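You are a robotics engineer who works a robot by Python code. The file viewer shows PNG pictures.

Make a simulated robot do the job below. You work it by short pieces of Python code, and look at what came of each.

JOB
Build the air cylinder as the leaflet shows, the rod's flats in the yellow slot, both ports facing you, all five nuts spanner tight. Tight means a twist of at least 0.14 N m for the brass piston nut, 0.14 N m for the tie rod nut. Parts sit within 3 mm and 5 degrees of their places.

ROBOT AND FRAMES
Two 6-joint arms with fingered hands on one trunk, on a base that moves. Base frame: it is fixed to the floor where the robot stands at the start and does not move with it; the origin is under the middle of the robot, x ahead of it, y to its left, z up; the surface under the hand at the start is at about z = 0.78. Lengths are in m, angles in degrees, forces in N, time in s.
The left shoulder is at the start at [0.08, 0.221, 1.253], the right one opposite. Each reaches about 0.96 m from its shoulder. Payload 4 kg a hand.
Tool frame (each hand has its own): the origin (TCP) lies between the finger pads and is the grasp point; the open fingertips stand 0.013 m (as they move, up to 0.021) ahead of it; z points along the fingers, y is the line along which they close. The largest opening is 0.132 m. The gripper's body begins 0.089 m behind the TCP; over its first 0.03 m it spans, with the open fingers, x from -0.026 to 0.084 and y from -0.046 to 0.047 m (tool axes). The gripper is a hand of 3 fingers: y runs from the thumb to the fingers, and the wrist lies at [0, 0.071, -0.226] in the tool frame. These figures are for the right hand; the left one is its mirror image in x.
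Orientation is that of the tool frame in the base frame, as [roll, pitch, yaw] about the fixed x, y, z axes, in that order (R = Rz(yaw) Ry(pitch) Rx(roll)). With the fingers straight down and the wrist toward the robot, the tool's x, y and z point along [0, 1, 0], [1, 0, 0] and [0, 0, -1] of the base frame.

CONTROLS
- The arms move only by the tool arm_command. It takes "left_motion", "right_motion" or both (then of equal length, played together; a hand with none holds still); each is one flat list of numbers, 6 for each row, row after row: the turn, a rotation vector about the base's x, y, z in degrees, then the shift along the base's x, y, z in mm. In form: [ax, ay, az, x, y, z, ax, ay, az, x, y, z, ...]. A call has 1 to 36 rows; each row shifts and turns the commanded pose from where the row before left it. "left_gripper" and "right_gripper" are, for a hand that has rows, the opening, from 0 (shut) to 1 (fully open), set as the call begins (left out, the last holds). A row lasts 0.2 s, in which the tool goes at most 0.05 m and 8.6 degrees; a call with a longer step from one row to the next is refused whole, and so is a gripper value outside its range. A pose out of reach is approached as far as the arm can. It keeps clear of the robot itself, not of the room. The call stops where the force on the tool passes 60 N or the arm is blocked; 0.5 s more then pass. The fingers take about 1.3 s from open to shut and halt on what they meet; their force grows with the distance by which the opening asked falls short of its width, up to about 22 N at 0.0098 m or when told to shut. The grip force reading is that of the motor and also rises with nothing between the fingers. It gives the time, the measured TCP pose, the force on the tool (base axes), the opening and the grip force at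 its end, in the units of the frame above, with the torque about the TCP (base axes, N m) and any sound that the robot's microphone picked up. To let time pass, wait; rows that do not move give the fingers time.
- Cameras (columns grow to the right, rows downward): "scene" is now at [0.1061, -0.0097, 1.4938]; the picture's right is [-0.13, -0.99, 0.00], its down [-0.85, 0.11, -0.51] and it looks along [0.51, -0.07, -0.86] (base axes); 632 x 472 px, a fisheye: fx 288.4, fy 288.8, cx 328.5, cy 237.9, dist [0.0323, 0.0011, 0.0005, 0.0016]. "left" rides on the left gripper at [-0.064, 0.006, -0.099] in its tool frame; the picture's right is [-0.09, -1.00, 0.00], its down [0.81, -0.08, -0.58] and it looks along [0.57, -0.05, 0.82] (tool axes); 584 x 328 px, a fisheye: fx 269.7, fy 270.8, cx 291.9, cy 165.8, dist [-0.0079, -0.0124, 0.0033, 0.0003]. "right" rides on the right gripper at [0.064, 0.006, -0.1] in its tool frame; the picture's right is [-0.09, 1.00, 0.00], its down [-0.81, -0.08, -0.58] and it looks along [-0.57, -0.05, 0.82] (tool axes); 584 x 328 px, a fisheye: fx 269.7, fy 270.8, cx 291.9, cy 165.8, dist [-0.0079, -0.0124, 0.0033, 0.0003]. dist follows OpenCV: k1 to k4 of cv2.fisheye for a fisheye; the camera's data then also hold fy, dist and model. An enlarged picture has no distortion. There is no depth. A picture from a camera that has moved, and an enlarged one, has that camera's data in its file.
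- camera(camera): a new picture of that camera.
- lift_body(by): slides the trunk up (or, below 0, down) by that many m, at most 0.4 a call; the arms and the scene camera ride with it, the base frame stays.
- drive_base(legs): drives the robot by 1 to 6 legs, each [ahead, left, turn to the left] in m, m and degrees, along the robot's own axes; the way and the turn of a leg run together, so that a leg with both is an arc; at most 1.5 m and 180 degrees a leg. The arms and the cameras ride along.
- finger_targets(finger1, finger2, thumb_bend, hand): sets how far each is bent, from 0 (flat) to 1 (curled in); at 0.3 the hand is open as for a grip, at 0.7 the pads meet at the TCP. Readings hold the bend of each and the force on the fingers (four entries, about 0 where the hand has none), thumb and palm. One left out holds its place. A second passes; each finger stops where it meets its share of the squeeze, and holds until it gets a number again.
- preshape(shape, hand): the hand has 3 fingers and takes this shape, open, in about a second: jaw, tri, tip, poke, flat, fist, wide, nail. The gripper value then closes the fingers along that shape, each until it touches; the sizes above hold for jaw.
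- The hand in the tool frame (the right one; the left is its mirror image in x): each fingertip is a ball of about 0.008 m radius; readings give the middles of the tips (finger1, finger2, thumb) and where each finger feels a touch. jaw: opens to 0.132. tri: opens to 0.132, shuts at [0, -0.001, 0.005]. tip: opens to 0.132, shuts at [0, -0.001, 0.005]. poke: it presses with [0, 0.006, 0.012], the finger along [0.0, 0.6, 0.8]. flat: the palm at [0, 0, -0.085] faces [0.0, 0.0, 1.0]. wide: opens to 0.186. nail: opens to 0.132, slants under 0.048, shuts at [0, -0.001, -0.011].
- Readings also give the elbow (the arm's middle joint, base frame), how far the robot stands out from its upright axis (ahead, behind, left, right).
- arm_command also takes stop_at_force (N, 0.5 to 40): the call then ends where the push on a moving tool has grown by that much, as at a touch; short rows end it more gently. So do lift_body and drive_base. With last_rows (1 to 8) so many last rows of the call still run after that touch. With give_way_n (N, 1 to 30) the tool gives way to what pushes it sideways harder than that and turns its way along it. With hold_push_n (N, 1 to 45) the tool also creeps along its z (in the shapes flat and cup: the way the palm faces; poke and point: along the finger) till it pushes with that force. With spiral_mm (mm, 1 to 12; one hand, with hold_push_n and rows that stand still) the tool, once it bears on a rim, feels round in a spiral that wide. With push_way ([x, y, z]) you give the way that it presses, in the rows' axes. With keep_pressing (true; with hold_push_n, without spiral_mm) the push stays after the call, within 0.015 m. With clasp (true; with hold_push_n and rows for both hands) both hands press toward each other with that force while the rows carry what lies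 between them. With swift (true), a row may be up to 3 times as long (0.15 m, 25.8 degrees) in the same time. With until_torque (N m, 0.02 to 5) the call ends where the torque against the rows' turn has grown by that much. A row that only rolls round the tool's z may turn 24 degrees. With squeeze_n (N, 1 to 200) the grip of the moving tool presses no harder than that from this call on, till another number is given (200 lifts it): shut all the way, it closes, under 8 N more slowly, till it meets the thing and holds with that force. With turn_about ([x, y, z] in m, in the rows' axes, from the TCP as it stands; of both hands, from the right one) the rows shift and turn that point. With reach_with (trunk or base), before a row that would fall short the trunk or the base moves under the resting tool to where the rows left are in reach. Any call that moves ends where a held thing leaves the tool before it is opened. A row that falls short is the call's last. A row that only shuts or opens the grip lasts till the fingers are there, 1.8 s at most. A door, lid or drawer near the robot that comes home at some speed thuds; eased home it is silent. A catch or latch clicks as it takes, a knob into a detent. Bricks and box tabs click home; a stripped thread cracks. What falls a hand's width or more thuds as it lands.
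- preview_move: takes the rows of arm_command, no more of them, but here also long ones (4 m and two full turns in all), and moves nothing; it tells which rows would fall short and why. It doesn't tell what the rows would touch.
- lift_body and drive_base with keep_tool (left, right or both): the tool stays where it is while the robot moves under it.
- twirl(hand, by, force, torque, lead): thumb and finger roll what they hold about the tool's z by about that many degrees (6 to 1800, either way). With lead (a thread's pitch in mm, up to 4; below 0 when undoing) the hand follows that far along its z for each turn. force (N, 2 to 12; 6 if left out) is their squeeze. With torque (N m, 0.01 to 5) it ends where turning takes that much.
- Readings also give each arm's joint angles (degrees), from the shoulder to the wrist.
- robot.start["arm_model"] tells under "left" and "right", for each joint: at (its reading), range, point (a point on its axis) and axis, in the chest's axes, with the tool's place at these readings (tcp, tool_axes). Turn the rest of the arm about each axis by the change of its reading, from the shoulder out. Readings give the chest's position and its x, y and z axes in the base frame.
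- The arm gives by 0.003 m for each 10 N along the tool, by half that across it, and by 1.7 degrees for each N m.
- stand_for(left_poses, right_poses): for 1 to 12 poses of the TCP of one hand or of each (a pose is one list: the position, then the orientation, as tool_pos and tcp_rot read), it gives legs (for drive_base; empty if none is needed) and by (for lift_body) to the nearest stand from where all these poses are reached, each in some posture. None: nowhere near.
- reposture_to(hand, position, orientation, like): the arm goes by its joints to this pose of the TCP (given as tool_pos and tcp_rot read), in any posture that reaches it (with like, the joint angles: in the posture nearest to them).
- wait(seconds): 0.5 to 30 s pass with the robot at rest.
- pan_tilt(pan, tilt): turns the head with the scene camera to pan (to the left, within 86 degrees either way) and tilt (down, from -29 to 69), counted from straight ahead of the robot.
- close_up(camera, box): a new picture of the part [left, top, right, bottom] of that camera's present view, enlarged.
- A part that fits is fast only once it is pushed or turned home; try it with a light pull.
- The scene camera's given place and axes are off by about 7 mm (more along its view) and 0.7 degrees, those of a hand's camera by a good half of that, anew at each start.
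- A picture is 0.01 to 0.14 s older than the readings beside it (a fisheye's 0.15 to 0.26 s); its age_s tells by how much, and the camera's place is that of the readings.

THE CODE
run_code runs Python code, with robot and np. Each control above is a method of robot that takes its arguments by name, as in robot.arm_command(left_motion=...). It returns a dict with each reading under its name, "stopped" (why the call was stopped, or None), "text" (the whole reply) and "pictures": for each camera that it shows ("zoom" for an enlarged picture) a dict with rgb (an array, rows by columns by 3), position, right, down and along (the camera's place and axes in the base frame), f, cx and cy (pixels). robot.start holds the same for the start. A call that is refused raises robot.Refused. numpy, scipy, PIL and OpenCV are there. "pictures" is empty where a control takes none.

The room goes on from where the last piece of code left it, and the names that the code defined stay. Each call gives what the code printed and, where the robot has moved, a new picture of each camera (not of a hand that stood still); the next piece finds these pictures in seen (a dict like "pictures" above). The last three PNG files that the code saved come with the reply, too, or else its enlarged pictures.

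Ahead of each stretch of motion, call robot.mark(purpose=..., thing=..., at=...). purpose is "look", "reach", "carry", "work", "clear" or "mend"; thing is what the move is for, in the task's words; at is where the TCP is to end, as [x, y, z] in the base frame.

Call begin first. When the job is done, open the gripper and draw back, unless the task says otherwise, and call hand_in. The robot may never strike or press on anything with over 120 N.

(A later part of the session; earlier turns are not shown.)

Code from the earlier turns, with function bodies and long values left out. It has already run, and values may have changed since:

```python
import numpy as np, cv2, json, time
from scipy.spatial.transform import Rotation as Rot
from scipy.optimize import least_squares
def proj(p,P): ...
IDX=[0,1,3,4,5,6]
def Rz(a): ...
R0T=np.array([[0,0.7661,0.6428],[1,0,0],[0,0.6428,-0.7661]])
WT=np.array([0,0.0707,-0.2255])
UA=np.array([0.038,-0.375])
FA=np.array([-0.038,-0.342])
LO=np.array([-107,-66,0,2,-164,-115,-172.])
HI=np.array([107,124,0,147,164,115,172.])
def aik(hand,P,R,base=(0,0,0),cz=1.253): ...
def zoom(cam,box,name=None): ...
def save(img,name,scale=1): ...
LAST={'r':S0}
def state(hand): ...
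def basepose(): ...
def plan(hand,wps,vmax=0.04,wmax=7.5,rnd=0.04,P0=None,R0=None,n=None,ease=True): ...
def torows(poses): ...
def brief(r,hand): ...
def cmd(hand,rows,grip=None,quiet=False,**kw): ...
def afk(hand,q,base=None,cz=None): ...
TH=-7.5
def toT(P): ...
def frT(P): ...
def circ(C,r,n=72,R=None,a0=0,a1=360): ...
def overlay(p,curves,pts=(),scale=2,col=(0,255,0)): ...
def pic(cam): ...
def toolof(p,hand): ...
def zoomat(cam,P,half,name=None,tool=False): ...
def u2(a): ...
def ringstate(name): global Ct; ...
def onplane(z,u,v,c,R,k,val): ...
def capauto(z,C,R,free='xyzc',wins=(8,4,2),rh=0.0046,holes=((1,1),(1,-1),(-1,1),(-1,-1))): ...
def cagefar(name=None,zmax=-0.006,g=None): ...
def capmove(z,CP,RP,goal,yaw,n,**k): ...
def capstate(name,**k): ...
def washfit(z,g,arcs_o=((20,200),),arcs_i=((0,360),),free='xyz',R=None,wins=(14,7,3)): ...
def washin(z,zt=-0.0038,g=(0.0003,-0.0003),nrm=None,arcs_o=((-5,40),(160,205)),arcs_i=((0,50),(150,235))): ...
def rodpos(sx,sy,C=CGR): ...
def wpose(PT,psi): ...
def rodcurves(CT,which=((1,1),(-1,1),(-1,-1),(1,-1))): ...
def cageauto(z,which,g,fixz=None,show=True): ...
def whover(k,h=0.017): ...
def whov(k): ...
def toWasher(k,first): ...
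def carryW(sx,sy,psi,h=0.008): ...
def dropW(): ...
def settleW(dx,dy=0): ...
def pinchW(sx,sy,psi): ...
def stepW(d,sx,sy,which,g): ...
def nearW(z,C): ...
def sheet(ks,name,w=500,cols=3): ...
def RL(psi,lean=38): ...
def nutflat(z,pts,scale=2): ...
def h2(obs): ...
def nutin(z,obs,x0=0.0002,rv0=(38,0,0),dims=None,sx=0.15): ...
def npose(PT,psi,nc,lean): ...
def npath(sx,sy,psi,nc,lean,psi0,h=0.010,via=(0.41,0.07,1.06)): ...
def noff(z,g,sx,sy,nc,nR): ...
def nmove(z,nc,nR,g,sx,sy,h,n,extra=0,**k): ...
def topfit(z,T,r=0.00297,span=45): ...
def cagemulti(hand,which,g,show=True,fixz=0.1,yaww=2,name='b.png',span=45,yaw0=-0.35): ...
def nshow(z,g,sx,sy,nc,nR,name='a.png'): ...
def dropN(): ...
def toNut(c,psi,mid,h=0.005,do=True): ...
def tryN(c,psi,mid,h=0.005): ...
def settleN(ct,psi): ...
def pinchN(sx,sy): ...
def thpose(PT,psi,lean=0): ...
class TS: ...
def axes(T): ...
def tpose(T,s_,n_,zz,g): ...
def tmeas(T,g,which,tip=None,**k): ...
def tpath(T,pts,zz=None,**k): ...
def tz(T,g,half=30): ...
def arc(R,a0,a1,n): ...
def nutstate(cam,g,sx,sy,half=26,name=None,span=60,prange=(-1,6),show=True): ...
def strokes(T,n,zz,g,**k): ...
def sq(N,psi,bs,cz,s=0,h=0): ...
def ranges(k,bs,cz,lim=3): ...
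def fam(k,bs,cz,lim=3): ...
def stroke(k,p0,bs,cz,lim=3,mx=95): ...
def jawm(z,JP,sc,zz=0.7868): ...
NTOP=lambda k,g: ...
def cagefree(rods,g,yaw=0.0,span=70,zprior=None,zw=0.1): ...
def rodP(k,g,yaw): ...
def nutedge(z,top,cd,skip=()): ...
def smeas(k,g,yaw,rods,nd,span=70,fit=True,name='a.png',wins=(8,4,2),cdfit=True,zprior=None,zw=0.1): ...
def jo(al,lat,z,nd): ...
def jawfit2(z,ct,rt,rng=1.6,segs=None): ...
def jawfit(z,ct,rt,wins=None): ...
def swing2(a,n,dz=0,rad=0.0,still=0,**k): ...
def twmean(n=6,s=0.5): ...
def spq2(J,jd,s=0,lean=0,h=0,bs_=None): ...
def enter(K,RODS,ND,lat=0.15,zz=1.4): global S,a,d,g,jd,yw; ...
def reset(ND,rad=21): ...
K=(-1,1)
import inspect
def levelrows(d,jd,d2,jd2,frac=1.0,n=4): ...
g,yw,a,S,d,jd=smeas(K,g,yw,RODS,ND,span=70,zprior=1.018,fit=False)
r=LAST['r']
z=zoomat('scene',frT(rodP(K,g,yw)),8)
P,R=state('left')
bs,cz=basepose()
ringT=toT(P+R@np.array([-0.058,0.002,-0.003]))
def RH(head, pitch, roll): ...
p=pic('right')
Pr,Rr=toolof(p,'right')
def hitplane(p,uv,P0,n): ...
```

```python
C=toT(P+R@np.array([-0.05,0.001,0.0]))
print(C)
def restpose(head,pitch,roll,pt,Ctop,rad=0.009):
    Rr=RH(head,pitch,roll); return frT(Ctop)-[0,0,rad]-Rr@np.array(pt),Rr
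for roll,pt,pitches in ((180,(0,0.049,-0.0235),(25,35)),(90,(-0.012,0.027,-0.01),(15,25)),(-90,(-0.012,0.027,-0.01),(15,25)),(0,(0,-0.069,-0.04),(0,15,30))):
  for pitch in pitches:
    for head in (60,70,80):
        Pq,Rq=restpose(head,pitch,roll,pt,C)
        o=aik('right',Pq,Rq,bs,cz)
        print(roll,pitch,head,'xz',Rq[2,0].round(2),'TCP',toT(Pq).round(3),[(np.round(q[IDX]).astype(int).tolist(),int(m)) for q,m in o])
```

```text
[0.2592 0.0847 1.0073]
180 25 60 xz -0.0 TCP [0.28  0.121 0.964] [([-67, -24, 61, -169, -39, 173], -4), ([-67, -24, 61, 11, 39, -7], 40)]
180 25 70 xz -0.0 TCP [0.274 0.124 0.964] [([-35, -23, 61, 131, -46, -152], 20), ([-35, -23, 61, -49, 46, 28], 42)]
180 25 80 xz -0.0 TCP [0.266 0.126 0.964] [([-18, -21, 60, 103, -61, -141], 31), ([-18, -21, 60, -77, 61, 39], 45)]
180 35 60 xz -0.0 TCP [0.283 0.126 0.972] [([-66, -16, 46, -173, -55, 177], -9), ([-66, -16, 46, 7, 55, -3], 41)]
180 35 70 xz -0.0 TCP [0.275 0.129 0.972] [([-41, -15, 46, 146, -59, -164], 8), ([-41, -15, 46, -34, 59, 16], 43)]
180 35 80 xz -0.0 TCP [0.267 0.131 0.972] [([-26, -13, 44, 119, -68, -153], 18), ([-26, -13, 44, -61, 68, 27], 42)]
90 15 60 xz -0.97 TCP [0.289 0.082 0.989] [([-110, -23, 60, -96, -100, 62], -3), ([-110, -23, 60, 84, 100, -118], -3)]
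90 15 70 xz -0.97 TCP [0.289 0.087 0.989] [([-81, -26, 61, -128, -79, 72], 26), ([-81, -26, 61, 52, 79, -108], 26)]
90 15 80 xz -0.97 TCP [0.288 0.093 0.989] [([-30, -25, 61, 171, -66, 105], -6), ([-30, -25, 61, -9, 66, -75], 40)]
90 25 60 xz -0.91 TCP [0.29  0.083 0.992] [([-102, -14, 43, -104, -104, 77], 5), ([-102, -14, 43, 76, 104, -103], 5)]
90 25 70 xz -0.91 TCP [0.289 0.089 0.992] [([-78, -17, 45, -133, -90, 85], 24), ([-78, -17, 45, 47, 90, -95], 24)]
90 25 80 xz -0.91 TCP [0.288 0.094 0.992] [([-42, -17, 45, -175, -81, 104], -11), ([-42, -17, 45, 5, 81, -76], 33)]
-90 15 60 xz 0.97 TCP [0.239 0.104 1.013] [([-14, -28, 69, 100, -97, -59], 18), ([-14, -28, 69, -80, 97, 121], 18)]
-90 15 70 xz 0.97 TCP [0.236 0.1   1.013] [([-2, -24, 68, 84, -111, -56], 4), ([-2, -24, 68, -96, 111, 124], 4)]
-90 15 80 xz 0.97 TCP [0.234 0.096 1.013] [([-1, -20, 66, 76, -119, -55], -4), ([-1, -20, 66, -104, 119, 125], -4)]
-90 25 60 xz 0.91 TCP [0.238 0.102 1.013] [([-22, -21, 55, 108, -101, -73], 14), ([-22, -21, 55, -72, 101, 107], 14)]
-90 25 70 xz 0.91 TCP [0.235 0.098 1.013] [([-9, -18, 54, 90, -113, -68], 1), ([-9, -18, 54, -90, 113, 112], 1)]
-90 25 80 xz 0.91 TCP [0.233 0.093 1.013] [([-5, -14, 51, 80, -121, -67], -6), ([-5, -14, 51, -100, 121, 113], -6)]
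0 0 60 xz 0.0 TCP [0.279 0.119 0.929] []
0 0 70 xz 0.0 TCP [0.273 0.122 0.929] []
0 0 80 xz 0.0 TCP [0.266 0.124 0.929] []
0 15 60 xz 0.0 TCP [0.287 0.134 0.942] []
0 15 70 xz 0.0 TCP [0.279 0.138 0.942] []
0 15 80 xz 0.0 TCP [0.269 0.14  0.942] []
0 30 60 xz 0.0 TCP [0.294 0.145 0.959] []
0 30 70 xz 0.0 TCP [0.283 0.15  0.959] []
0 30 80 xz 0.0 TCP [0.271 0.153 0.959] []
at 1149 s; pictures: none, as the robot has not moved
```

```python
PL,RLc=state('left'); PLT=toT(PL); psiL=np.degrees(np.arctan2(*toT(RLc[:,0])[1::-1]))%360; print(psiL)
def fromL(x,y,z): return PLT+x*u2(psiL)+y*u2(psiL-90)+np.array([0,0,z])
HEAD,PIT=72,30
cross=fromL(-0.036,0.001,0); cross[2]=1.0075
Pf,Rf=restpose(HEAD,PIT,180,(-0.012,0.0525,-0.0285),cross)
print('final TCP',toT(Pf),[(np.round(q[IDX]).astype(int).tolist(),int(m)) for q,m in aik('right',Pf,Rf,bs,cz)])
FING=[(0.013,-0.0105),(0.039,-0.009),(0.059,-0.038),(0.036,-0.09)]; THB=[(-0.0156,-0.011),(-0.035,-0.02),(-0.069,-0.04),(-0.04,-0.09)]
def handpts(P,R,sg=1):
    o=[]
    for x,ch in ((0.012,FING),(-0.012,FING),(0,THB)):
        for A,B in zip(ch[:-1],ch[1:]):
            for s in np.linspace(0,1,5): o.append((P+R@np.array([x,*(np.array(A)*(1-s)+np.array(B)*s)]),0.0095))
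    for y in (-0.02,0.02):
        for z in (-0.11,): o.append((P+R@np.array([0,y,z]),0.034))
    o.append((P+R@np.array([sg*0.066,0.006,-0.105]),0.024))
    W=P+R@WT; g_=R@np.array([0,-0.643,0.766])
    o+=[(W+g_*s,0.042) for s in (0,0.04,0.08,0.11)]
    return np.array([toT(p) for p,r in o]),np.array([r for p,r in o])
LP,LR=handpts(PL,RLc,-1)
SPN=np.array([fromL(x,0,0.002) for x in np.arange(-0.076,0.095,0.005)])
def clearR(P,R):
    X,rr=handpts(P,R)
    dl=(np.linalg.norm(X[:,None]-LP[None],axis=2)-rr[:,None]-LR[None]).min()
    dsp=(np.linalg.norm(X[:,None]-SPN[None],axis=2)-rr[:,None]).min()-0.002
    q=np.maximum(np.abs(X-np.array([0.3535,-0.0745,0.9]))-[0.04,0.04,0.135],0); dc=(np.linalg.norm(q,axis=1)-rr).min()
    q=np.maximum(np.abs(X-np.array([0.585,-0.3,0.9]))-[0.08,0.21,0.14],0); dlf=(np.linalg.norm(q,axis=1)-rr).min()
    return np.round(np.array([dl,dsp,dc,dlf,(X[:,2]-rr).min()-0.81])*1000).astype(int)
print('clear left,spanner,cyl,leaflet,bench',clearR(Pf,Rf))
Ppre=Pf+frT(np.array([-0.022,-0.035,-0.022])); Rpre=Rf
print(clearR(Ppre,Rpre),[(np.round(q[IDX]).astype(int).tolist(),int(m)) for q,m in aik('right',Ppre,Rpre,bs,cz)])
Ppre=Pf+frT(np.array([-0.004,-0.02,-0.014])); Rpre=Rf
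print(clearR(Ppre,Rpre),[(np.round(q[IDX]).astype(int).tolist(),int(m)) for q,m in aik('right',Ppre,Rpre,bs,cz)])
Pr,Rr=state('right'); print('wrist',toT(Pr+Rr@WT),toT(Pf+Rf@WT))
for H,pt in ((72,30),(90,30),(110,20),(130,0),(160,-20),(190,-50)):
    Rq=RH(H,pt,180); 
    for W in ((0.2,-0.15,0.93),(0.23,-0.25,1.0),(0.28,-0.38,1.1)):
        Pq=frT(np.array(W))-Rq@WT
        print(H,pt,W,clearR(Pq,Rq),[(np.round(q[IDX]).astype(int).tolist(),int(m)) for q,m in aik('right',Pq,Rq,bs,cz) if q[5]<0])
```

```text
293.9
final TCP [0.2692 0.1241 0.9673] [([-33, -20, 54, 132, -55, -155], 17), ([-33, -20, 54, -48, 55, 25], 46)]
clear left,spanner,cyl,leaflet,bench [  6   1  50 249  45]
[ 22  29  62 260  23] [([-4, -18, 44, 106, -72, -155], 17), ([-4, -18, 44, -74, 72, 25], 41)]
[ 14  16  47 246  31] [([-18, -18, 48, 118, -64, -154], 18), ([-18, -18, 48, -62, 64, 26], 45)]
wrist [ 0.333  -0.5115  1.2405] [ 0.1979 -0.0953  0.9158]
72 30 (0.2, -0.15, 0.93) [-12  -6  38 233  59] [([17, -23, 60, 85, -81, -143], 29)]
72 30 (0.23, -0.25, 1.0) [ 42  -2   3 193 129] [([53, -23, 78, 60, -111, -134], 3)]
72 30 (0.28, -0.38, 1.1) [166 122  50 148 229] [([61, -12, 90, 66, -128, -115], -12)]
90 30 (0.2, -0.15, 0.93) [  8  44  71 263  59] [([17, -23, 60, 71, -92, -145], 23)]
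90 30 (0.23, -0.25, 1.0) [ 11  58  46 233 129] [([53, -23, 78, 45, -123, -144], -8)]
90 30 (0.28, -0.38, 1.1) [140 114  51 187 229] [([61, -12, 90, 53, -143, -127], -28)]
110 20 (0.2, -0.15, 0.93) [ 76 117  77 263  40] [([17, -23, 60, 49, -93, -151], 20)]
110 20 (0.23, -0.25, 1.0) [ 61 122  83 233 110] [([53, -23, 78, 19, -123, -163], -7)]
110 20 (0.28, -0.38, 1.1) [155 159 114 191 210] [([61, -12, 90, 16, -146, -164], -31)]
130 0 (0.2, -0.15, 0.93) [140 133  77 263 -29] [([17, -23, 60, 25, -82, -161], 11)]
130 0 (0.23, -0.25, 1.0) [145 167 109 233  41] [([53, -23, 78, -2, -105, 177], -5)]
130 0 (0.28, -0.38, 1.1) [208 223 173 191 141] [([61, -12, 90, -10, -126, 167], -11)]
160 -20 (0.2, -0.15, 0.93) [140 133  77 263 -84] [([17, -23, 60, 2, -67, -178], -5)]
160 -20 (0.23, -0.25, 1.0) [208 178 117 233 -14] [([53, -23, 78, -16, -81, 153], 18)]
160 -20 (0.28, -0.38, 1.1) [314 283 219 191  86] [([61, -12, 90, -19, -100, 140], 14)]
190 -50 (0.2, -0.15, 0.93) [ 140  133   77  263 -121] [([17, -23, 60, 0, -37, 153], 18)]
190 -50 (0.23, -0.25, 1.0) [208 178 117 233 -51] [([53, -23, 78, 0, -55, 117], 42)]
190 -50 (0.28, -0.38, 1.1) [336 292 226 183  49] [([61, -12, 90, 0, -77, 109], 37)]
at 1149 s; pictures: none, as the robot has not moved
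```

```python
FING=[(0.074,0.005),(0.074,-0.02),(0.071,-0.056),(0.036,-0.09)]; THB=[(-0.075,0.004),(-0.075,-0.019),(-0.074,-0.056),(-0.04,-0.09)]
cross=fromL(-0.044,0.001,0); cross[2]=0.987
P1,R1=restpose(66,-20,-10,(0,-0.0745,-0.037),cross)
print(toT(P1),toT(P1+R1@WT),toT(R1[:,1]),clearR(P1,R1),[(np.round(q[IDX]).astype(int).tolist(),int(m)) for q,m in aik('right',P1,R1,bs,cz)])
def byW(W,H,pt,ro=0):
    Rq=RH(H,pt,ro); return frT(np.array(W))-Rq@WT,Rq
wps=[byW((0.245,-0.40,1.10),72,-52,0),byW((0.205,-0.27,0.97),84,-30,-4),byW((0.192,-0.18,0.915),80,-22,-8),(P1,R1)]
ps=plan('right',wps,0.047,8.0,0.04)
for Pq,Rq in ps:
    o=[x for x in aik('right',Pq,Rq,bs,cz) if x[0][5]<0]
    print(toT(Pq).round(3),clearR(Pq,Rq),np.round(o[0][0][IDX]).astype(int) if o else None,int(o[0][1]) if o else None)
print(robot.preview_move(right_motion=torows(ps))['text'])
```

```text
[0.2774 0.0828 0.8964] [ 0.1927 -0.1375  0.9081] [ 0.0216 -0.3783 -0.9254] [ 21  18  -9 191   5] [([6, -20, 51, 110, -101, 21], 14), ([6, -20, 51, -70, 101, -159], 12)]
[ 0.382 -0.461  1.015] [426 369 287  60 190] [  63    7   93   40 -109   83] 5
[ 0.376 -0.441  1.011] [409 345 264  69 182] [  64    5   94   43 -112   81] 3
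[ 0.363 -0.4    1.003] [369 297 218  86 166] [  66    1   95   48 -116   78] 0
[ 0.35  -0.359  0.995] [324 251 175 102 150] [  67   -2   96   52 -120   74] -5
[ 0.337 -0.318  0.986] [278 206 133 110 134] [  68   -5   95   55 -124   71] -9
[ 0.325 -0.278  0.978] [233 162  92 119 119] [  69   -8   93   57 -128   66] -13
[ 0.312 -0.237  0.97 ] [189 120  53 129 104] [  69  -11   91   59 -132   62] -17
[ 0.296 -0.195  0.96 ] [145  80  14 143  89] [  69  -13   88   59 -135   57] -20
[ 0.278 -0.155  0.95 ] [103  51  14 158  74] [  69  -15   84   57 -138   51] -23
[ 0.259 -0.116  0.939] [ 65  46  37 173  59] [  69  -17   80   54 -140   45] -24
[ 0.241 -0.076  0.928] [ 34  54  38 188  44] [  68  -18   75   50 -141   38] -25
[ 0.227 -0.034  0.917] [ 24  58  13 199  30] [  65  -19   69   49 -140   32] -24
[0.224 0.009 0.906] [ 24  53  14 205  17] [  58  -20   62   53 -135   28] -19
[0.233 0.052 0.897] [ 20  42  12 206   7] [  43  -20   55   69 -124   26] -9
[0.262 0.075 0.896] [ 18  25  -1 196   5] [  20  -20   52   95 -109   24] 5
[0.277 0.083 0.896] [ 21  18  -9 191   5] [   6  -20   51  110 -101   21] 14
right hand would fall short: row 2, 3, 4, 5, 6, 7, 8, 9, 10, 11 (row 2: joint 5 at its end (1 is at the shoulder); short by 0.011 m and 2.0 degrees; another posture of the arm reaches the last pose; with reach_with the robot looks for a place from which the rows are in reach)
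right fingertips at the last pose, as now bent (base frame): [[0.29, 0.028, 0.891], [0.269, 0.039, 0.886], [0.279, 0.044, 0.917]]
at 1149 s; pictures: scene
```

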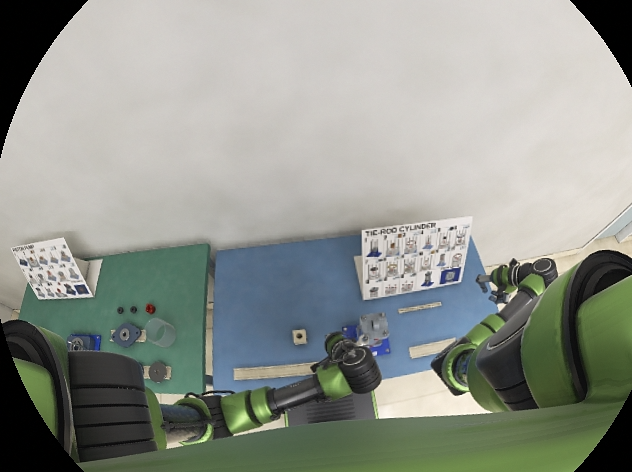

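```python
FING=[(0.013,-0.0105),(0.039,-0.009),(0.059,-0.038),(0.036,-0.09)]; THB=[(-0.0156,-0.011),(-0.035,-0.02),(-0.069,-0.04),(-0.04,-0.09)]
cross=fromL(-0.040,0.001,0); cross[2]=0.988
Ppre,Rpre=restpose(73,24,180,(-0.012,0.0525,-0.0285),cross)
qpre=[x for x in aik('right',Ppre,Rpre,bs,cz) if x[0][5]<0][0][0]
Pr,Rr=state('right'); q0=[x for x in aik('right',Pr,Rr,bs,cz) if x[0][5]<0][0][0]
print(toT(Ppre),qpre.round(),q0.round(),clearR(Ppre,Rpre),toT(Ppre+Rpre@WT))
from math import comb
ss=np.linspace(0,1,25); Bz=np.array([[comb(5,k)*s**k*(1-s)**(5-k) for k in range(6)] for s in ss])
def pathq(x):
    cp=np.array([q0+(qpre-q0)*k/5 for k in range(6)]); cp[np.ix_([1,2,3,4],IDX)]+=x.reshape(4,6); return Bz@cp
def cost(x,show=False):
    Q=pathq(x); ps=[afk('right',q,bs,cz)[:2] for q in Q]; c=0
    RR=Rot.from_matrix(np.array([p[1] for p in ps])); PP=np.array([p[0] for p in ps])
    dr=np.degrees((RR[1:]*RR[:-1].inv()).magnitude()); dp=np.linalg.norm(np.diff(PP,axis=0),axis=1)
    L=np.hypot(dr/13,dp/0.06); c=L.sum()+2*L.std()
    for i,(q,(Pq,Rq)) in enumerate(zip(Q,ps)):
        cl=clearR(Pq,Rq); need=np.array([min(45,18+(24-i)*5),min(45,16+(24-i)*5),40,45,30]); m=np.minimum(q-LO,HI-q)[IDX].min()
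        c+=0.02*(np.maximum(need-cl,0)**2).sum()/5+0.1*max(min(5+i,10)-m,0)**2+0.02*max(48-q[3],0)**2+0.02*max(q[5]+25,0)**2
        if show: print(i,toT(Pq).round(3),cl,np.round(q[IDX]).astype(int),int(m))
    if show: print('rot',dr.sum(),'len',dp.sum())
    return c
import time; t0=time.time(); rng_=np.random.default_rng(0); x=np.zeros(24); best=cost(x); sg=20
while time.time()-t0<50:
    y=x+rng_.normal(size=24)*sg*(rng_.random(24)<0.3); c=cost(y)
    if c<best: x,best=y,c; sg=min(sg*1.3,30)
    else: sg=max(sg*0.97,2)
print(best,cost(x,True)); XP=x
```

```text
[0.2656 0.1244 0.9426] [ -30.  -20.    0.   54.  124.  -52. -151.] [  63.    7.    0.   93.   40. -109.   83.] [ 23  19  51 250  33] [ 0.197  -0.1001  0.9155]
0 [ 0.382 -0.461  1.015] [426 374 292  66 204] [  63    7   93   40 -109   83] 5
1 [ 0.311 -0.229  0.876] [192 135  42 120  58] [  56  -18   92   35 -109   38] 6
2 [ 0.233 -0.042  0.855] [ 60  47  30 222  29] [  49  -35   91   34 -105    3] 9
3 [0.161 0.068 0.88 ] [ 43  88 118 317  51] [  41  -45   89   36 -101  -23] 13
4 [0.107 0.118 0.909] [109 124 186 383  83] [ 33 -50  88  40 -96 -43] 15
5 [0.078 0.13  0.928] [125 136 217 414 104] [ 25 -52  86  46 -90 -58] 13
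6 [0.07  0.124 0.936] [128 145 221 419 104] [ 18 -52  84  52 -85 -68] 14
7 [0.079 0.112 0.938] [119 142 210 408  92] [ 12 -50  82  59 -80 -77] 16
8 [0.097 0.1   0.936] [104 129 190 389  80] [  6 -47  79  66 -75 -83] 18
9 [0.12  0.091 0.934] [ 87 114 169 368  70] [  0 -44  77  72 -71 -88] 21
10 [0.142 0.086 0.932] [ 72 100 149 348  63] [ -5 -41  74  79 -68 -92] 24
11 [0.159 0.083 0.931] [ 61  89 134 333  57] [-10 -39  71  85 -65 -96] 27
12 [0.171 0.082 0.929] [ 56  82 124 322  53] [ -14  -36   69   90  -63 -100] 29
13 [0.177 0.082 0.928] [ 54  79 119 317  50] [ -19  -35   66   96  -61 -103] 31
14 [0.179 0.081 0.926] [ 55  79 117 315  47] [ -23  -33   64  101  -60 -106] 32
15 [0.178 0.08  0.925] [ 57  81 117 315  44] [ -28  -32   62  105  -59 -109] 33
16 [0.177 0.08  0.924] [ 58  82 117 315  41] [ -32  -31   61  110  -58 -111] 34
17 [0.178 0.08  0.924] [ 58  82 116 315  39] [ -36  -31   59  114  -57 -114] 35
18 [0.181 0.082 0.924] [ 56  79 115 313  37] [ -39  -30   58  118  -56 -117] 36
19 [0.188 0.087 0.927] [ 50  71 112 309  36] [ -42  -29   57  122  -55 -120] 37
20 [0.199 0.096 0.93 ] [ 42  60 109 304  36] [ -44  -27   57  125  -54 -123] 38
21 [0.213 0.107 0.936] [ 34  46 105 298  36] [ -44  -25   56  127  -53 -127] 36
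22 [0.231 0.119 0.942] [ 29  32  92 290  37] [ -43  -23   56  128  -52 -133] 35
23 [0.249 0.126 0.946] [ 25  21  73 271  36] [ -38  -22   55  127  -51 -141] 31
24 [0.266 0.124 0.943] [ 23  19  51 250  33] [ -30  -20   54  124  -52 -151] 20
rot 228.73742990921062 len 0.977910734090591
27.822741351630295 27.822741351630295
at 1149 s; pictures: none, as the robot has not moved
```

```python
ss=np.linspace(0,1,61); Bz=np.array([[comb(5,k)*s**k*(1-s)**(5-k) for k in range(6)] for s in ss])
def resamp(x,n=22):
    Q=pathq(x); ps=[afk('right',q,bs,cz)[:2] for q in Q]
    RR=Rot.from_matrix(np.array([p[1] for p in ps])); PP=np.array([p[0] for p in ps])
    dr=np.degrees((RR[1:]*RR[:-1].inv()).magnitude()); dp=np.linalg.norm(np.diff(PP,axis=0),axis=1)
    L=np.hypot(dr/13,dp/0.06); s=np.r_[0,np.cumsum(L)]; u=np.linspace(0,s[-1],n+1) if np.isscalar(n) else np.array(n)*s[-1]
    return np.array([np.interp(u,s,Q[:,j]) for j in range(7)]).T,s[-1],dr.sum(),dp.sum()
def cost(x,show=False):
    Q,c,rot,ln=resamp(x); n=len(Q)-1
    c+=0.002*(np.diff(Q,axis=0)**2).sum()
    for i,q in enumerate(Q):
        Pq,Rq=afk('right',q,bs,cz)[:2]
        cl=clearR(Pq,Rq); need=np.array([min(45,18+(n-i)*5),min(45,16+(n-i)*5),40,45,30]); m=np.minimum(q-LO,HI-q)[IDX].min()
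        c+=0.02*(np.maximum(need-cl,0)**2).sum()/5+0.1*max(min(5+i,10)-m,0)**2+0.02*max(48-q[3],0)**2+0.02*max(q[5]+25,0)**2+2000*max(0.19-toT(Pq)[0],0)**2+0.01*max(-35-q[1],0)**2
        if show: print(i,toT(Pq).round(3),toT(Pq+Rq@WT).round(3),cl,np.round(q[IDX]).astype(int),int(m))
    if show: print('rot',rot,'len',ln)
    return c
from scipy.optimize import minimize
x=np.zeros((4,6)); x[:,1]=[-10,-15,-12,-5]; x[:,0]=[10,20,20,15]; x[:,3]=[-15,-30,-30,-20]; x[:,4]=[0,5,5,0]; x[:,5]=[-15,-20,-15,-5]; x=x.ravel()
t0=time.time(); best=cost(x); sg=10
while time.time()-t0<100:
    y=x+rng_.normal(size=24)*sg*(rng_.random(24)<0.25); c=cost(y)
    if c<best: x,best=y,c; sg=min(sg*1.3,20)
    else: sg=max(sg*0.97,2)
print(best,cost(x,True)); XP=x
```

```text
0 [ 0.382 -0.461  1.015] [ 0.333 -0.512  1.241] [426 374 292  66 204] [  63    7   93   40 -109   83] 5
1 [ 0.361 -0.446  0.98 ] [ 0.311 -0.492  1.206] [402 342 266  85 169] [  65    2   93   38 -109   69] 6
2 [ 0.342 -0.424  0.948] [ 0.291 -0.467  1.175] [375 309 237  94 137] [  66   -2   93   35 -108   57] 7
3 [ 0.325 -0.396  0.921] [ 0.272 -0.439  1.147] [339 276 204 110 110] [  67   -7   92   32 -107   45] 7
4 [ 0.31  -0.364  0.898] [ 0.256 -0.408  1.124] [303 246 168 127  88] [  68  -11   93   29 -106   33] 8
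5 [ 0.296 -0.327  0.88 ] [ 0.241 -0.377  1.105] [268 220 132 144  69] [  68  -15   93   26 -105   22] 9
6 [ 0.284 -0.288  0.867] [ 0.228 -0.345  1.089] [235 192 102 161  55] [  68  -19   93   23 -104   12] 10
7 [ 0.273 -0.248  0.857] [ 0.217 -0.313  1.077] [203 169  84 178  45] [  68  -23   94   20 -103    3] 11
8 [ 0.263 -0.207  0.85 ] [ 0.206 -0.283  1.067] [175 130  61 196  37] [  67  -27   94   18 -102   -6] 12
9 [ 0.254 -0.165  0.846] [ 0.197 -0.253  1.058] [140  99  36 214  33] [  66  -30   94   17 -101  -15] 13
10 [ 0.245 -0.124  0.844] [ 0.187 -0.226  1.05 ] [102  79  40 224  30] [  64  -33   94   16 -100  -23] 15
11 [ 0.239 -0.084  0.844] [ 0.179 -0.201  1.04 ] [ 72  76  37 228  29] [ 62 -36  92  16 -98 -31] 16
12 [ 0.236 -0.045  0.845] [ 0.17  -0.179  1.029] [ 52  78  39 231  28] [ 59 -37  90  19 -96 -39] 18
13 [ 0.237 -0.009  0.848] [ 0.163 -0.162  1.012] [ 46  81  39 234  30] [ 54 -37  86  24 -94 -47] 21
14 [0.241 0.022 0.853] [ 0.156 -0.149  0.992] [ 49  85  40 239  33] [ 49 -36  81  31 -91 -54] 23
15 [0.247 0.046 0.862] [ 0.15  -0.14   0.971] [ 55  91  40 240  32] [ 42 -34  75  41 -88 -63] 27
16 [0.251 0.062 0.875] [ 0.146 -0.135  0.95 ] [ 64  84  46 243  31] [ 33 -32  68  53 -83 -73] 31
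17 [0.251 0.072 0.889] [ 0.143 -0.133  0.935] [ 65  71  53 248  31] [ 22 -30  63  66 -79 -85] 36
18 [0.249 0.077 0.904] [ 0.144 -0.133  0.924] [ 51  60  60 254  32] [ 11 -28  59  78 -73 -97] 38
19 [0.249 0.082 0.916] [ 0.151 -0.133  0.918] [ 38  50  67 260  31] [   0  -26   56   90  -68 -110] 39
20 [0.251 0.09  0.927] [ 0.163 -0.129  0.915] [ 28  40  74 265  30] [ -10  -24   55  101  -63 -124] 41
21 [0.257 0.103 0.936] [ 0.179 -0.119  0.914] [ 24  31  67 266  30] [ -20  -22   54  112  -57 -137] 34
22 [0.266 0.124 0.943] [ 0.197 -0.1    0.915] [ 23  19  51 250  33] [ -30  -20   54  124  -52 -151] 20
rot 222.41013610811876 len 0.7248273599040664
32.404907869246024 32.404907869246024
at 1149 s; pictures: none, as the robot has not moved
```

```python
cost0=cost
SHT=toT(Rz(bs[2])@np.array([0.0798,-0.221,0])+np.array([bs[0],bs[1],0])); print(SHT)
def cost(x,show=False):
    Q=resamp(x)[0]; c=cost0(x,show)
    for q in Q:
        W=toT(afk('right',q,bs,cz)[3]); c+=8000*max(0.05-(W[0]-SHT[0]),0)**2
    return c
x=XP.copy(); x=x.reshape(4,6); x[1:,1]+=[2,4,4]; x=x.ravel()
t0=time.time(); best=cost(x); sg=6
while time.time()-t0<110:
    y=x+rng_.normal(size=24)*sg*(rng_.random(24)<0.25); c=cost(y)
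    if c<best: x,best=y,c; sg=min(sg*1.3,20)
    else: sg=max(sg*0.97,1.5)
print(best,cost(x,True)); XP=x
```

```text
[ 0.1417 -0.1326  0.    ]
0 [ 0.382 -0.461  1.015] [ 0.333 -0.512  1.241] [426 374 292  66 204] [  63    7   93   40 -109   83] 5
1 [ 0.37  -0.44   0.981] [ 0.323 -0.485  1.208] [398 337 259  77 171] [  63    2   93   37 -108   71] 6
2 [ 0.355 -0.416  0.951] [ 0.311 -0.455  1.18 ] [368 301 227  78 141] [  62   -2   94   33 -107   59] 7
3 [ 0.338 -0.387  0.926] [ 0.297 -0.425  1.155] [331 266 193  91 116] [  62   -7   94   30 -106   48] 8
4 [ 0.321 -0.355  0.906] [ 0.281 -0.393  1.136] [294 235 158 109  95] [  62  -12   95   26 -106   37] 9
5 [ 0.304 -0.32   0.89 ] [ 0.265 -0.362  1.12 ] [258 207 124 130  80] [  62  -17   97   23 -105   26] 9
6 [ 0.287 -0.283  0.879] [ 0.249 -0.331  1.107] [224 180  97 151  68] [  62  -21   98   20 -105   16] 10
7 [ 0.272 -0.244  0.871] [ 0.235 -0.302  1.097] [193 155  86 173  61] [  61  -25   99   17 -105    6] 10
8 [ 0.258 -0.205  0.866] [ 0.222 -0.276  1.089] [167 118  52 195  55] [  61  -28   99   15 -105   -3] 10
9 [ 0.246 -0.164  0.863] [ 0.211 -0.252  1.08 ] [131  91  34 215  50] [  60  -31   99   14 -105  -12] 10
10 [ 0.237 -0.125  0.861] [ 0.202 -0.231  1.069] [ 97  75  42 226  47] [  59  -34   98   14 -105  -20] 10
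11 [ 0.231 -0.086  0.86 ] [ 0.196 -0.213  1.056] [ 71  73  40 229  44] [  56  -35   95   15 -105  -28] 10
12 [ 0.228 -0.05   0.858] [ 0.192 -0.198  1.04 ] [ 54  77  39 231  41] [  53  -35   92   17 -104  -36] 11
13 [ 0.227 -0.018  0.858] [ 0.19  -0.185  1.021] [ 47  82  39 233  39] [  47  -34   88   21 -102  -43] 13
14 [0.229 0.011 0.859] [ 0.19  -0.173  1.001] [ 49  87  39 236  39] [ 41 -33  83  28 -99 -51] 16
15 [0.233 0.037 0.863] [ 0.191 -0.163  0.982] [ 55  93  38 237  38] [ 32 -31  78  36 -94 -58] 21
16 [0.238 0.058 0.871] [ 0.191 -0.153  0.967] [ 61  83  45 240  32] [ 22 -30  73  46 -88 -66] 27
17 [0.244 0.076 0.884] [ 0.192 -0.143  0.956] [ 66  68  56 245  29] [ 12 -28  69  57 -81 -76] 34
18 [0.248 0.09  0.9  ] [ 0.191 -0.134  0.947] [ 50  52  65 251  31] [  2 -27  67  68 -73 -87] 38
19 [0.251 0.101 0.916] [ 0.191 -0.126  0.94 ] [ 35  38  69 258  35] [ -7 -26  64  81 -67 -99] 39
20 [0.255 0.109 0.931] [ 0.191 -0.118  0.932] [ 25  29  68 265  40] [ -16  -25   61   94  -60 -114] 41
21 [0.259 0.117 0.94 ] [ 0.193 -0.11   0.924] [ 23  22  61 260  38] [ -24  -23   58  109  -55 -132] 39
22 [0.266 0.124 0.943] [ 0.197 -0.1    0.915] [ 23  19  51 250  33] [ -30  -20   54  124  -52 -151] 20
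rot 233.00456232054768 len 0.709656215034516
33.17129682416779 33.17129682416779
at 1149 s; pictures: none, as the robot has not moved
```

```python
wt=np.ones(22); wt[0]=0.45; wt[1]=0.85; wt[-1]=0.3; wt[-2]=0.6; wt[-3]=0.85
Q=resamp(XP,np.r_[0,np.cumsum(wt)/wt.sum()])[0]
ps=[afk('right',q,bs,cz)[:2] for q in Q]; ps[0]=state('right')
rowsR=torows(ps); A=np.array(rowsR).reshape(-1,6)
print(np.linalg.norm(A[:,:3],axis=1).round(1),np.linalg.norm(A[:,3:],axis=1).round(0))
print(robot.preview_move(right_motion=rowsR)['text'])
cross=fromL(-0.036,0.001,0); cross[2]=1.0075
Pf,Rf=restpose(72,30,180,(-0.012,0.0525,-0.0285),cross)
print(robot.preview_move(right_motion=rowsR+torows([ps[-1],(Pf,Rf)]))['text'])
```

```text
[ 4.5  8.7 10.3 10.3 10.2 10.1 10.  10.  10.2 10.5 10.9 11.5 12.1 12.6 13.  13.2 13.3 13.4 13.6 11.8  8.4  4.2] [21. 39. 45. 45. 46. 46. 47. 47. 46. 44. 42. 38. 34. 30. 27. 25. 24. 22. 19. 12.  7.  4.]
right hand would fall short: row 9, 10, 11, 12, 13, 14, 15, 16, 17, 18, 19, 20, 21, 22 (row 9: the arm would meet the robot's body; short by 0.006 m and 1.0 degrees; another posture of the arm reaches the last pose; with reach_with the robot looks for a place from which the rows are in reach)
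right fingertips at the last pose, as now bent (base frame): [[0.261, 0.081, 0.952], [0.283, 0.071, 0.953], [0.277, 0.086, 0.925]]
right hand would fall short: row 9, 10, 11, 12, 13, 14, 15, 16, 17, 18, 19, 20, 21, 22, 23 (row 9: the arm would meet the robot's body; short by 0.006 m and 1.0 degrees; another posture of the arm reaches the last pose; with reach_with the robot looks for a place from which the rows are in reach)
right fingertips at the last pose, as now bent (base frame): [[0.264, 0.08, 0.975], [0.286, 0.069, 0.976], [0.281, 0.087, 0.949]]
at 1149 s; pictures: scene
```

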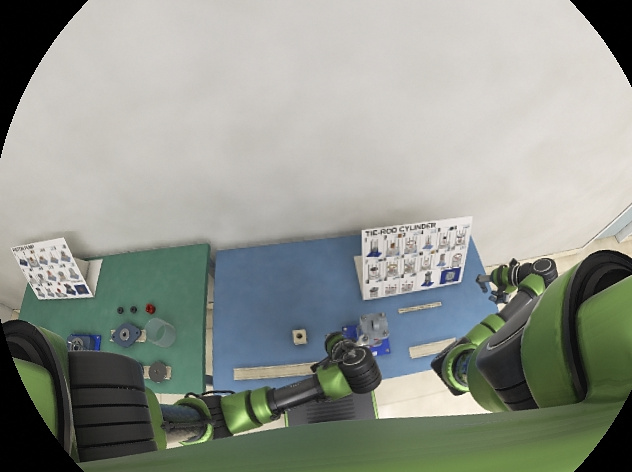

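```python
import re
def pv(Q):
    ps=[afk('right',q,bs,cz)[:2] for q in Q]; ps[0]=state('right')
    t=robot.preview_move(right_motion=torows(ps))['text'].split('\n')[0]
    m=re.search(r'\(row (\d+): ([^;]*)',t)
    return (int(m.group(1)),m.group(2),Q[int(m.group(1))].round(),toT(afk('right',Q[int(m.group(1))],bs,cz)[2]).round(3)) if m else t
for q1_ in (80,60,45,30,15,0,-20):
  for q4_ in (95,65):
    qa=np.array([q1_,5,0,q4_,30,-80,60.]); qb=qa.copy(); qb[1]=-50
    Q=np.vstack([np.linspace(q0,qa,8),np.linspace(qa,qb,23)[1:]])
    print(q1_,q4_,pv(Q))
```

```text
80 95 (19, 'the arm would meet the other arm', array([ 80., -25.,   0.,  95.,  30., -80.,  60.]), array([ 0.12 , -0.011,  1.231]))
80 65 (18, 'the arm would meet the other arm', array([ 80., -22.,   0.,  65.,  30., -80.,  60.]), array([ 0.122, -0.026,  1.226]))
60 95 (22, "the arm would meet the robot's body", array([ 60., -32.,   0.,  95.,  30., -80.,  60.]), array([0.056, 0.014, 1.25 ]))
60 65 (21, 'the arm would meet the other arm', array([ 60., -30.,   0.,  65.,  30., -80.,  60.]), array([0.064, 0.001, 1.243]))
45 95 (20, "the arm would meet the robot's body", array([ 45., -28.,   0.,  95.,  30., -80.,  60.]), array([ 0.043, -0.034,  1.236]))
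45 65 (20, "the arm would meet the robot's body", array([ 45., -28.,   0.,  65.,  30., -80.,  60.]), array([ 0.043, -0.034,  1.236]))
30 95 (20, "the arm would meet the robot's body", array([ 30., -28.,   0.,  95.,  30., -80.,  60.]), array([ 0.021, -0.063,  1.236]))
30 65 (20, "the arm would meet the robot's body", array([ 30., -28.,   0.,  65.,  30., -80.,  60.]), array([ 0.021, -0.063,  1.236]))
15 95 (23, "the arm would meet the robot's body", array([ 15., -35.,   0.,  95.,  30., -80.,  60.]), array([-0.036, -0.086,  1.258]))
15 65 (21, "the arm would meet the robot's body", array([ 15., -30.,   0.,  65.,  30., -80.,  60.]), array([-0.008, -0.093,  1.243]))
0 95 (29, "the arm would meet the robot's body", array([  0., -50.,   0.,  95.,  30., -80.,  60.]), array([-0.121, -0.133,  1.316]))
0 65 (22, "the arm would meet the robot's body", array([  0., -32.,   0.,  65.,  30., -80.,  60.]), array([-0.028, -0.133,  1.25 ]))
-20 95 every row is in reach
-20 65 every row is in reach
at 1149 s; pictures: scene
```

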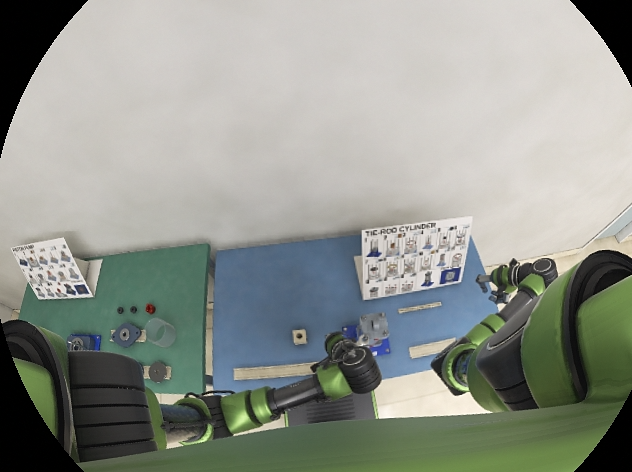

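```python
def clearRf(P,R):
    X,rr=handpts(P,R)
    dl=(np.linalg.norm(X[:,None]-LP[None],axis=2)-rr[:,None]-LR[None]).min()
    dsp=(np.linalg.norm(X[:,None]-SPN[None],axis=2)-rr[:,None]).min()-0.002
    q=np.maximum(np.abs(X-np.array([0.3535,-0.0745,0.9]))-[0.04,0.04,0.135],0); dc=(np.linalg.norm(q,axis=1)-rr).min()
    q=np.maximum(np.abs(X-np.array([0.585,-0.3,0.9]))-[0.08,0.21,0.14],0); dlf=(np.linalg.norm(q,axis=1)-rr).min()
    return np.array([dl,dsp,dc,dlf,(X[:,2]-rr).min()-0.81])*1000
def resid(x):
    Q,c,rot,ln=resamp(x,20); n=len(Q)-1; o=[c*0.2]+list(0.04*np.diff(Q[:,IDX],axis=0).ravel())
    for i,q in enumerate(Q[1:-1],1):
        Pq,Rq,E,W=afk('right',q,bs,cz); W=toT(W)
        cl=clearRf(Pq,Rq); need=np.array([min(40,18+(n-i)*4),min(40,16+(n-i)*4),38,45,25]); m=np.minimum(q-LO,HI-q)[IDX].min()
        lim=np.interp(q[0],[-20,5,55,70],[-26,-22,-21,-17])
        o+=list(0.12*np.maximum(need-cl,0))+[0.5*max(min(5+i*0.5,7)-m,0),0.2*max(48-q[3],0),0.2*max(q[5]+25,0),0.8*max(lim-q[1],0),120*max(0.048-(W[0]-SHT[0]),0)]
    return np.array(o)
x=XP.copy().reshape(4,6); x[:,1]*=0.4; x[:,2]-=10; x[:,5]-=20; x=x.ravel()
t0=time.time(); so=least_squares(resid,x,diff_step=None,x_scale=10,max_nfev=60); print(time.time()-t0,so.cost)
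XP2=so.x; cost0(XP2,True)
```

```text
50.70657968521118 15.267585493028998
0 [ 0.382 -0.461  1.015] [ 0.333 -0.512  1.241] [426 374 292  66 204] [  63    7   93   40 -109   83] 5
1 [ 0.375 -0.439  0.987] [ 0.316 -0.49   1.21 ] [399 338 259  81 174] [  64    2   93   40 -109   70] 5
2 [ 0.368 -0.415  0.961] [ 0.299 -0.468  1.181] [372 304 228  81 147] [  65   -2   93   40 -109   57] 6
3 [ 0.362 -0.39   0.938] [ 0.283 -0.446  1.154] [341 272 199  88 123] [  66   -5   92   39 -109   44] 6
4 [ 0.356 -0.364  0.919] [ 0.266 -0.424  1.129] [311 244 170 101 103] [  67   -8   91   38 -108   30] 6
5 [ 0.349 -0.337  0.902] [ 0.251 -0.404  1.106] [284 221 143 117  86] [  68  -11   90   35 -108   16] 6
6 [ 0.342 -0.308  0.887] [ 0.237 -0.385  1.085] [261 204 117 135  71] [  69  -13   88   33 -108    2] 7
7 [ 0.333 -0.28   0.875] [ 0.225 -0.368  1.066] [242 193  96 148  58] [  71  -15   86   29 -108  -12] 7
8 [ 0.322 -0.251  0.864] [ 0.214 -0.353  1.048] [229 177  84 155  47] [  72  -16   83   25 -107  -25] 7
9 [ 0.309 -0.222  0.855] [ 0.205 -0.341  1.031] [207 156  81 164  37] [  73  -17   80   21 -107  -38] 7
10 [ 0.293 -0.193  0.848] [ 0.198 -0.331  1.015] [185 145  71 177  30] [  74  -17   77   16 -108  -51] 7
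11 [ 0.275 -0.165  0.844] [ 0.193 -0.322  1.   ] [170 141  55 193  25] [  75  -17   74   11 -108  -62] 7
12 [ 0.257 -0.135  0.844] [ 0.19  -0.313  0.985] [159 144  39 210  24] [  75  -16   70    6 -108  -73] 6
13 [ 0.24  -0.104  0.847] [ 0.189 -0.299  0.97 ] [150 147  35 223  26] [  74  -16   67    4 -108  -82] 6
14 [ 0.23  -0.066  0.854] [ 0.192 -0.276  0.956] [135 130  38 228  25] [  71  -17   64    4 -108  -89] 6
15 [ 0.228 -0.023  0.862] [ 0.195 -0.243  0.942] [115 112  37 229  25] [  64  -18   61   10 -107  -92] 8
16 [0.231 0.019 0.872] [ 0.195 -0.207  0.932] [ 93  96  36 233  24] [  55  -20   59   21 -103  -94] 11
17 [0.235 0.052 0.884] [ 0.191 -0.177  0.923] [ 72  80  44 242  24] [ 42 -21  57  36 -97 -97] 17
18 [0.241 0.072 0.898] [ 0.189 -0.157  0.916] [ 57  65  55 248  25] [  28  -21   54   53  -89 -103] 25
19 [0.251 0.084 0.911] [ 0.191 -0.144  0.912] [ 44  51  60 250  25] [  13  -21   53   70  -80 -111] 34
20 [0.26  0.095 0.924] [ 0.195 -0.132  0.911] [ 32  39  59 254  26] [  -1  -20   52   87  -71 -122] 43
21 [0.266 0.108 0.935] [ 0.198 -0.117  0.912] [ 25  28  53 253  29] [ -15  -20   52  104  -62 -135] 36
22 [0.266 0.124 0.943] [ 0.197 -0.1    0.915] [ 23  19  51 250  33] [ -30  -20   54  124  -52 -151] 20
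rot 227.87253394407333 len 0.7054777582355168
at 1149 s; pictures: none, as the robot has not moved
```

```python
wt=np.ones(23); wt[0]=0.45; wt[1]=0.85; wt[-1]=0.3; wt[-2]=0.55; wt[-3]=0.75;wt[-4]=0.9
Q=resamp(XP2,np.r_[0,np.cumsum(wt)/wt.sum()])[0]
ps=[afk('right',q,bs,cz)[:2] for q in Q]; ps[0]=state('right')
rowsR=torows(ps); A=np.array(rowsR).reshape(-1,6)
print(np.linalg.norm(A[:,:3],axis=1).round(1),np.linalg.norm(A[:,3:],axis=1).round(0))
print(robot.preview_move(right_motion=rowsR)['text'])
print(robot.preview_move(right_motion=rowsR+torows([ps[-1],(Pf,Rf)]))['text'])
print(robot.preview_move(right_motion=rowsR+torows([ps[-1],(Pf,Rf)])+[0,0,0,0,0,4.0])['text'])
```

```text
[ 4.7  8.9 10.6 10.8 11.  11.  11.1 11.  11.  10.9 10.9 10.7 10.5  9.7  8.7  9.1 10.8 12.2 12.5 11.4  9.5  6.9  3.7] [18. 33. 37. 36. 35. 34. 34. 35. 35. 35. 36. 36. 38. 42. 46. 45. 35. 25. 21. 18. 14. 11.  6.]
every row is in reach
right fingertips at the last pose, as now bent (base frame): [[0.261, 0.081, 0.952], [0.283, 0.071, 0.953], [0.277, 0.086, 0.925]]
every row is in reach
right fingertips at the last pose, as now bent (base frame): [[0.264, 0.08, 0.975], [0.286, 0.069, 0.976], [0.281, 0.087, 0.949]]
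every row is in reach
right fingertips at the last pose, as now bent (base frame): [[0.264, 0.08, 0.979], [0.286, 0.069, 0.98], [0.281, 0.087, 0.953]]
at 1149 s; pictures: scene
```

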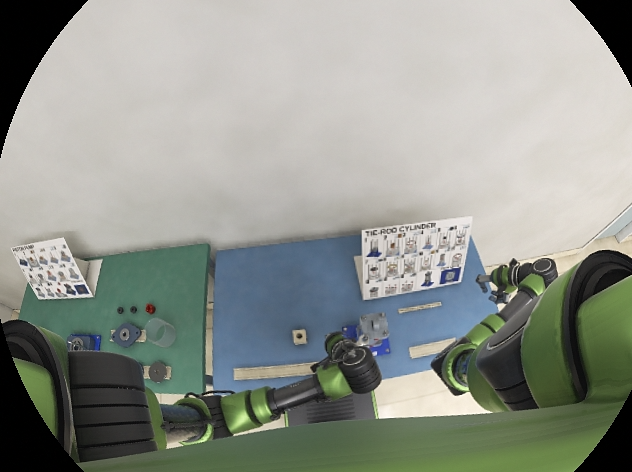

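```python
robot.mark(purpose='mend',thing='right hand under the slipping spanner',at=Ppre.tolist())
r=cmd('right',rowsR,swift=True)
brief(r,'left'); print(r['left_fingertips'],r['chest position'])
z=robot.close_up(camera='left',box=[200,0,400,200])['pictures']['zoom']; save(z['rgb'],'a.png')
save(pic('right')['rgb'],'b.png')
```

```text
t 1153.9 stopped: None | right pos [0.2789, 0.0907, 0.9443] rot [66.1, 0.1, 155.4] F [0.9, 0.6, 0.0] M [0.01, 0.01, 0.0] open 0.0139 grip 0.1 ff [0.0, 0.0, 0.0, 0.0, 0.0, 0.0] q [-30.9, -21.1, 0.0, 55.0, 124.4, -51.1, -151.5]
   > left_touch: [[-0.0133, 0.0061, -0.0018], -, [0.0001, -0.0066, -0.0026]]
   > right joints allow a turn about the tool's z of: [60.0, -10.0]
   > stops so far: 1
t 1153.9 stopped: None | left pos [0.282, 0.0025, 1.007] rot [179.6, -1.1, -73.5] F [-0.1, 1.1, -0.8] M [-0.01, 0.02, 0.15] open 0.0003 grip 16.1 ff [9.6, 0.0, 0.0, 0.0, 12.0, 0.0] q [-76.7, -11.7, 0.0, 111.8, -40.4, -103.5, -87.6]
   > left_touch: [[-0.0133, 0.0061, -0.0018], -, [0.0001, -0.0066, -0.0026]]
   > right joints allow a turn about the tool's z of: [60.0, -10.0]
   > stops so far: 1
[[-0.0119, 0.0103, -0.0102], [0.0117, 0.0011, -0.0133], [-0.0001, -0.0089, -0.0119]] [0.075, 0.0816, 1.5856]
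at 1154 s; pictures: scene, right, a.png, b.png
```

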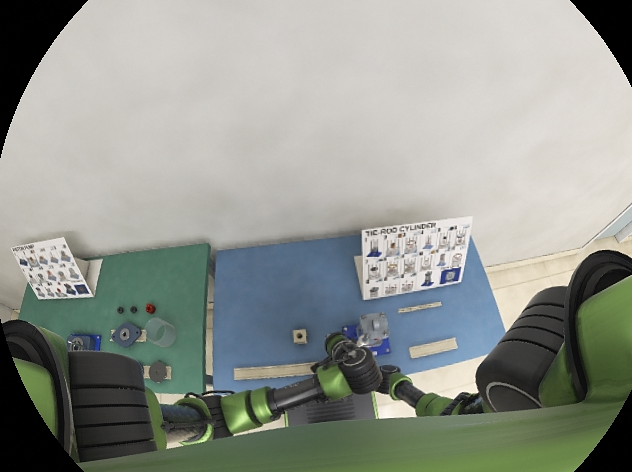

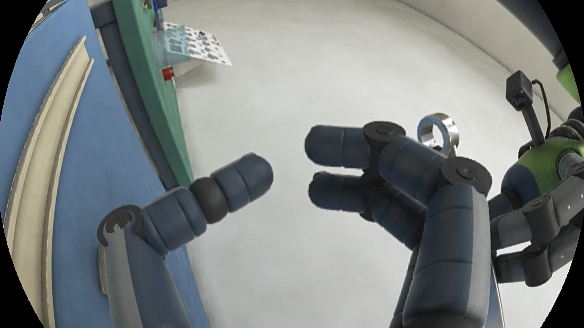

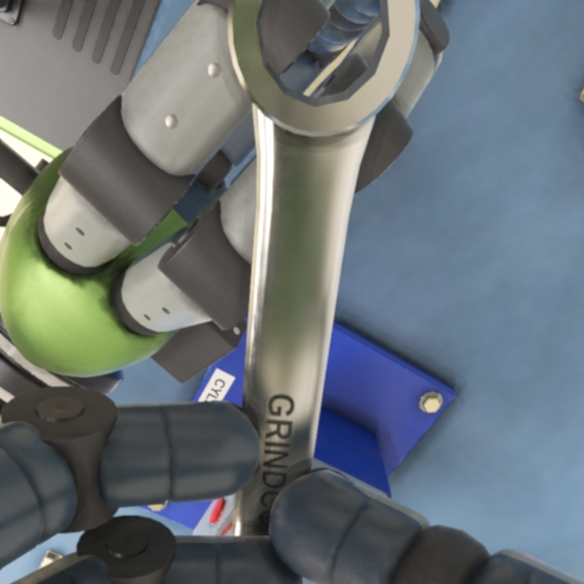

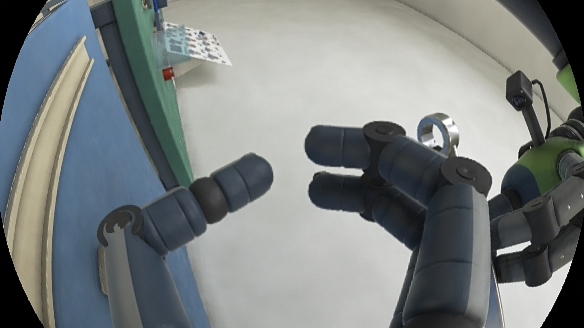

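```python
zr=zoom('right',[360,90,560,290],'zr'); zr['tool']=toolof(zr,'right'); 
zl=zoom('left',[200,0,400,200],'zl'); zl['tool']=toolof(zl,'left')
Pr,Rr=state('right'); PL,RLc=state('left')
def chain(P,R,x,ch): return P+np.array([[x,*(np.array(A)*(1-s)+np.array(B)*s)] for A,B in zip(ch[:-1],ch[1:]) for s in np.linspace(0,1,12)])@R.T
cv=[chain(Pr,Rr,0.012,FING),chain(Pr,Rr,-0.012,FING),circ(PL+RLc@np.array([-0.0655,0.002,-0.0065]),0.0105,40),circ(PL+RLc@np.array([-0.0655,0.002,0.0005]),0.0105,40)]
save(overlay(zr,cv),'a.png'); save(overlay(zl,cv),'c.png')
a=zoomat('left',[0.089,-0.005,-0.004],30,'sm',tool=True); save(a['rgb'],'b.png')
```

```text
at 1154 s; pictures: a.png, c.png, b.png
```

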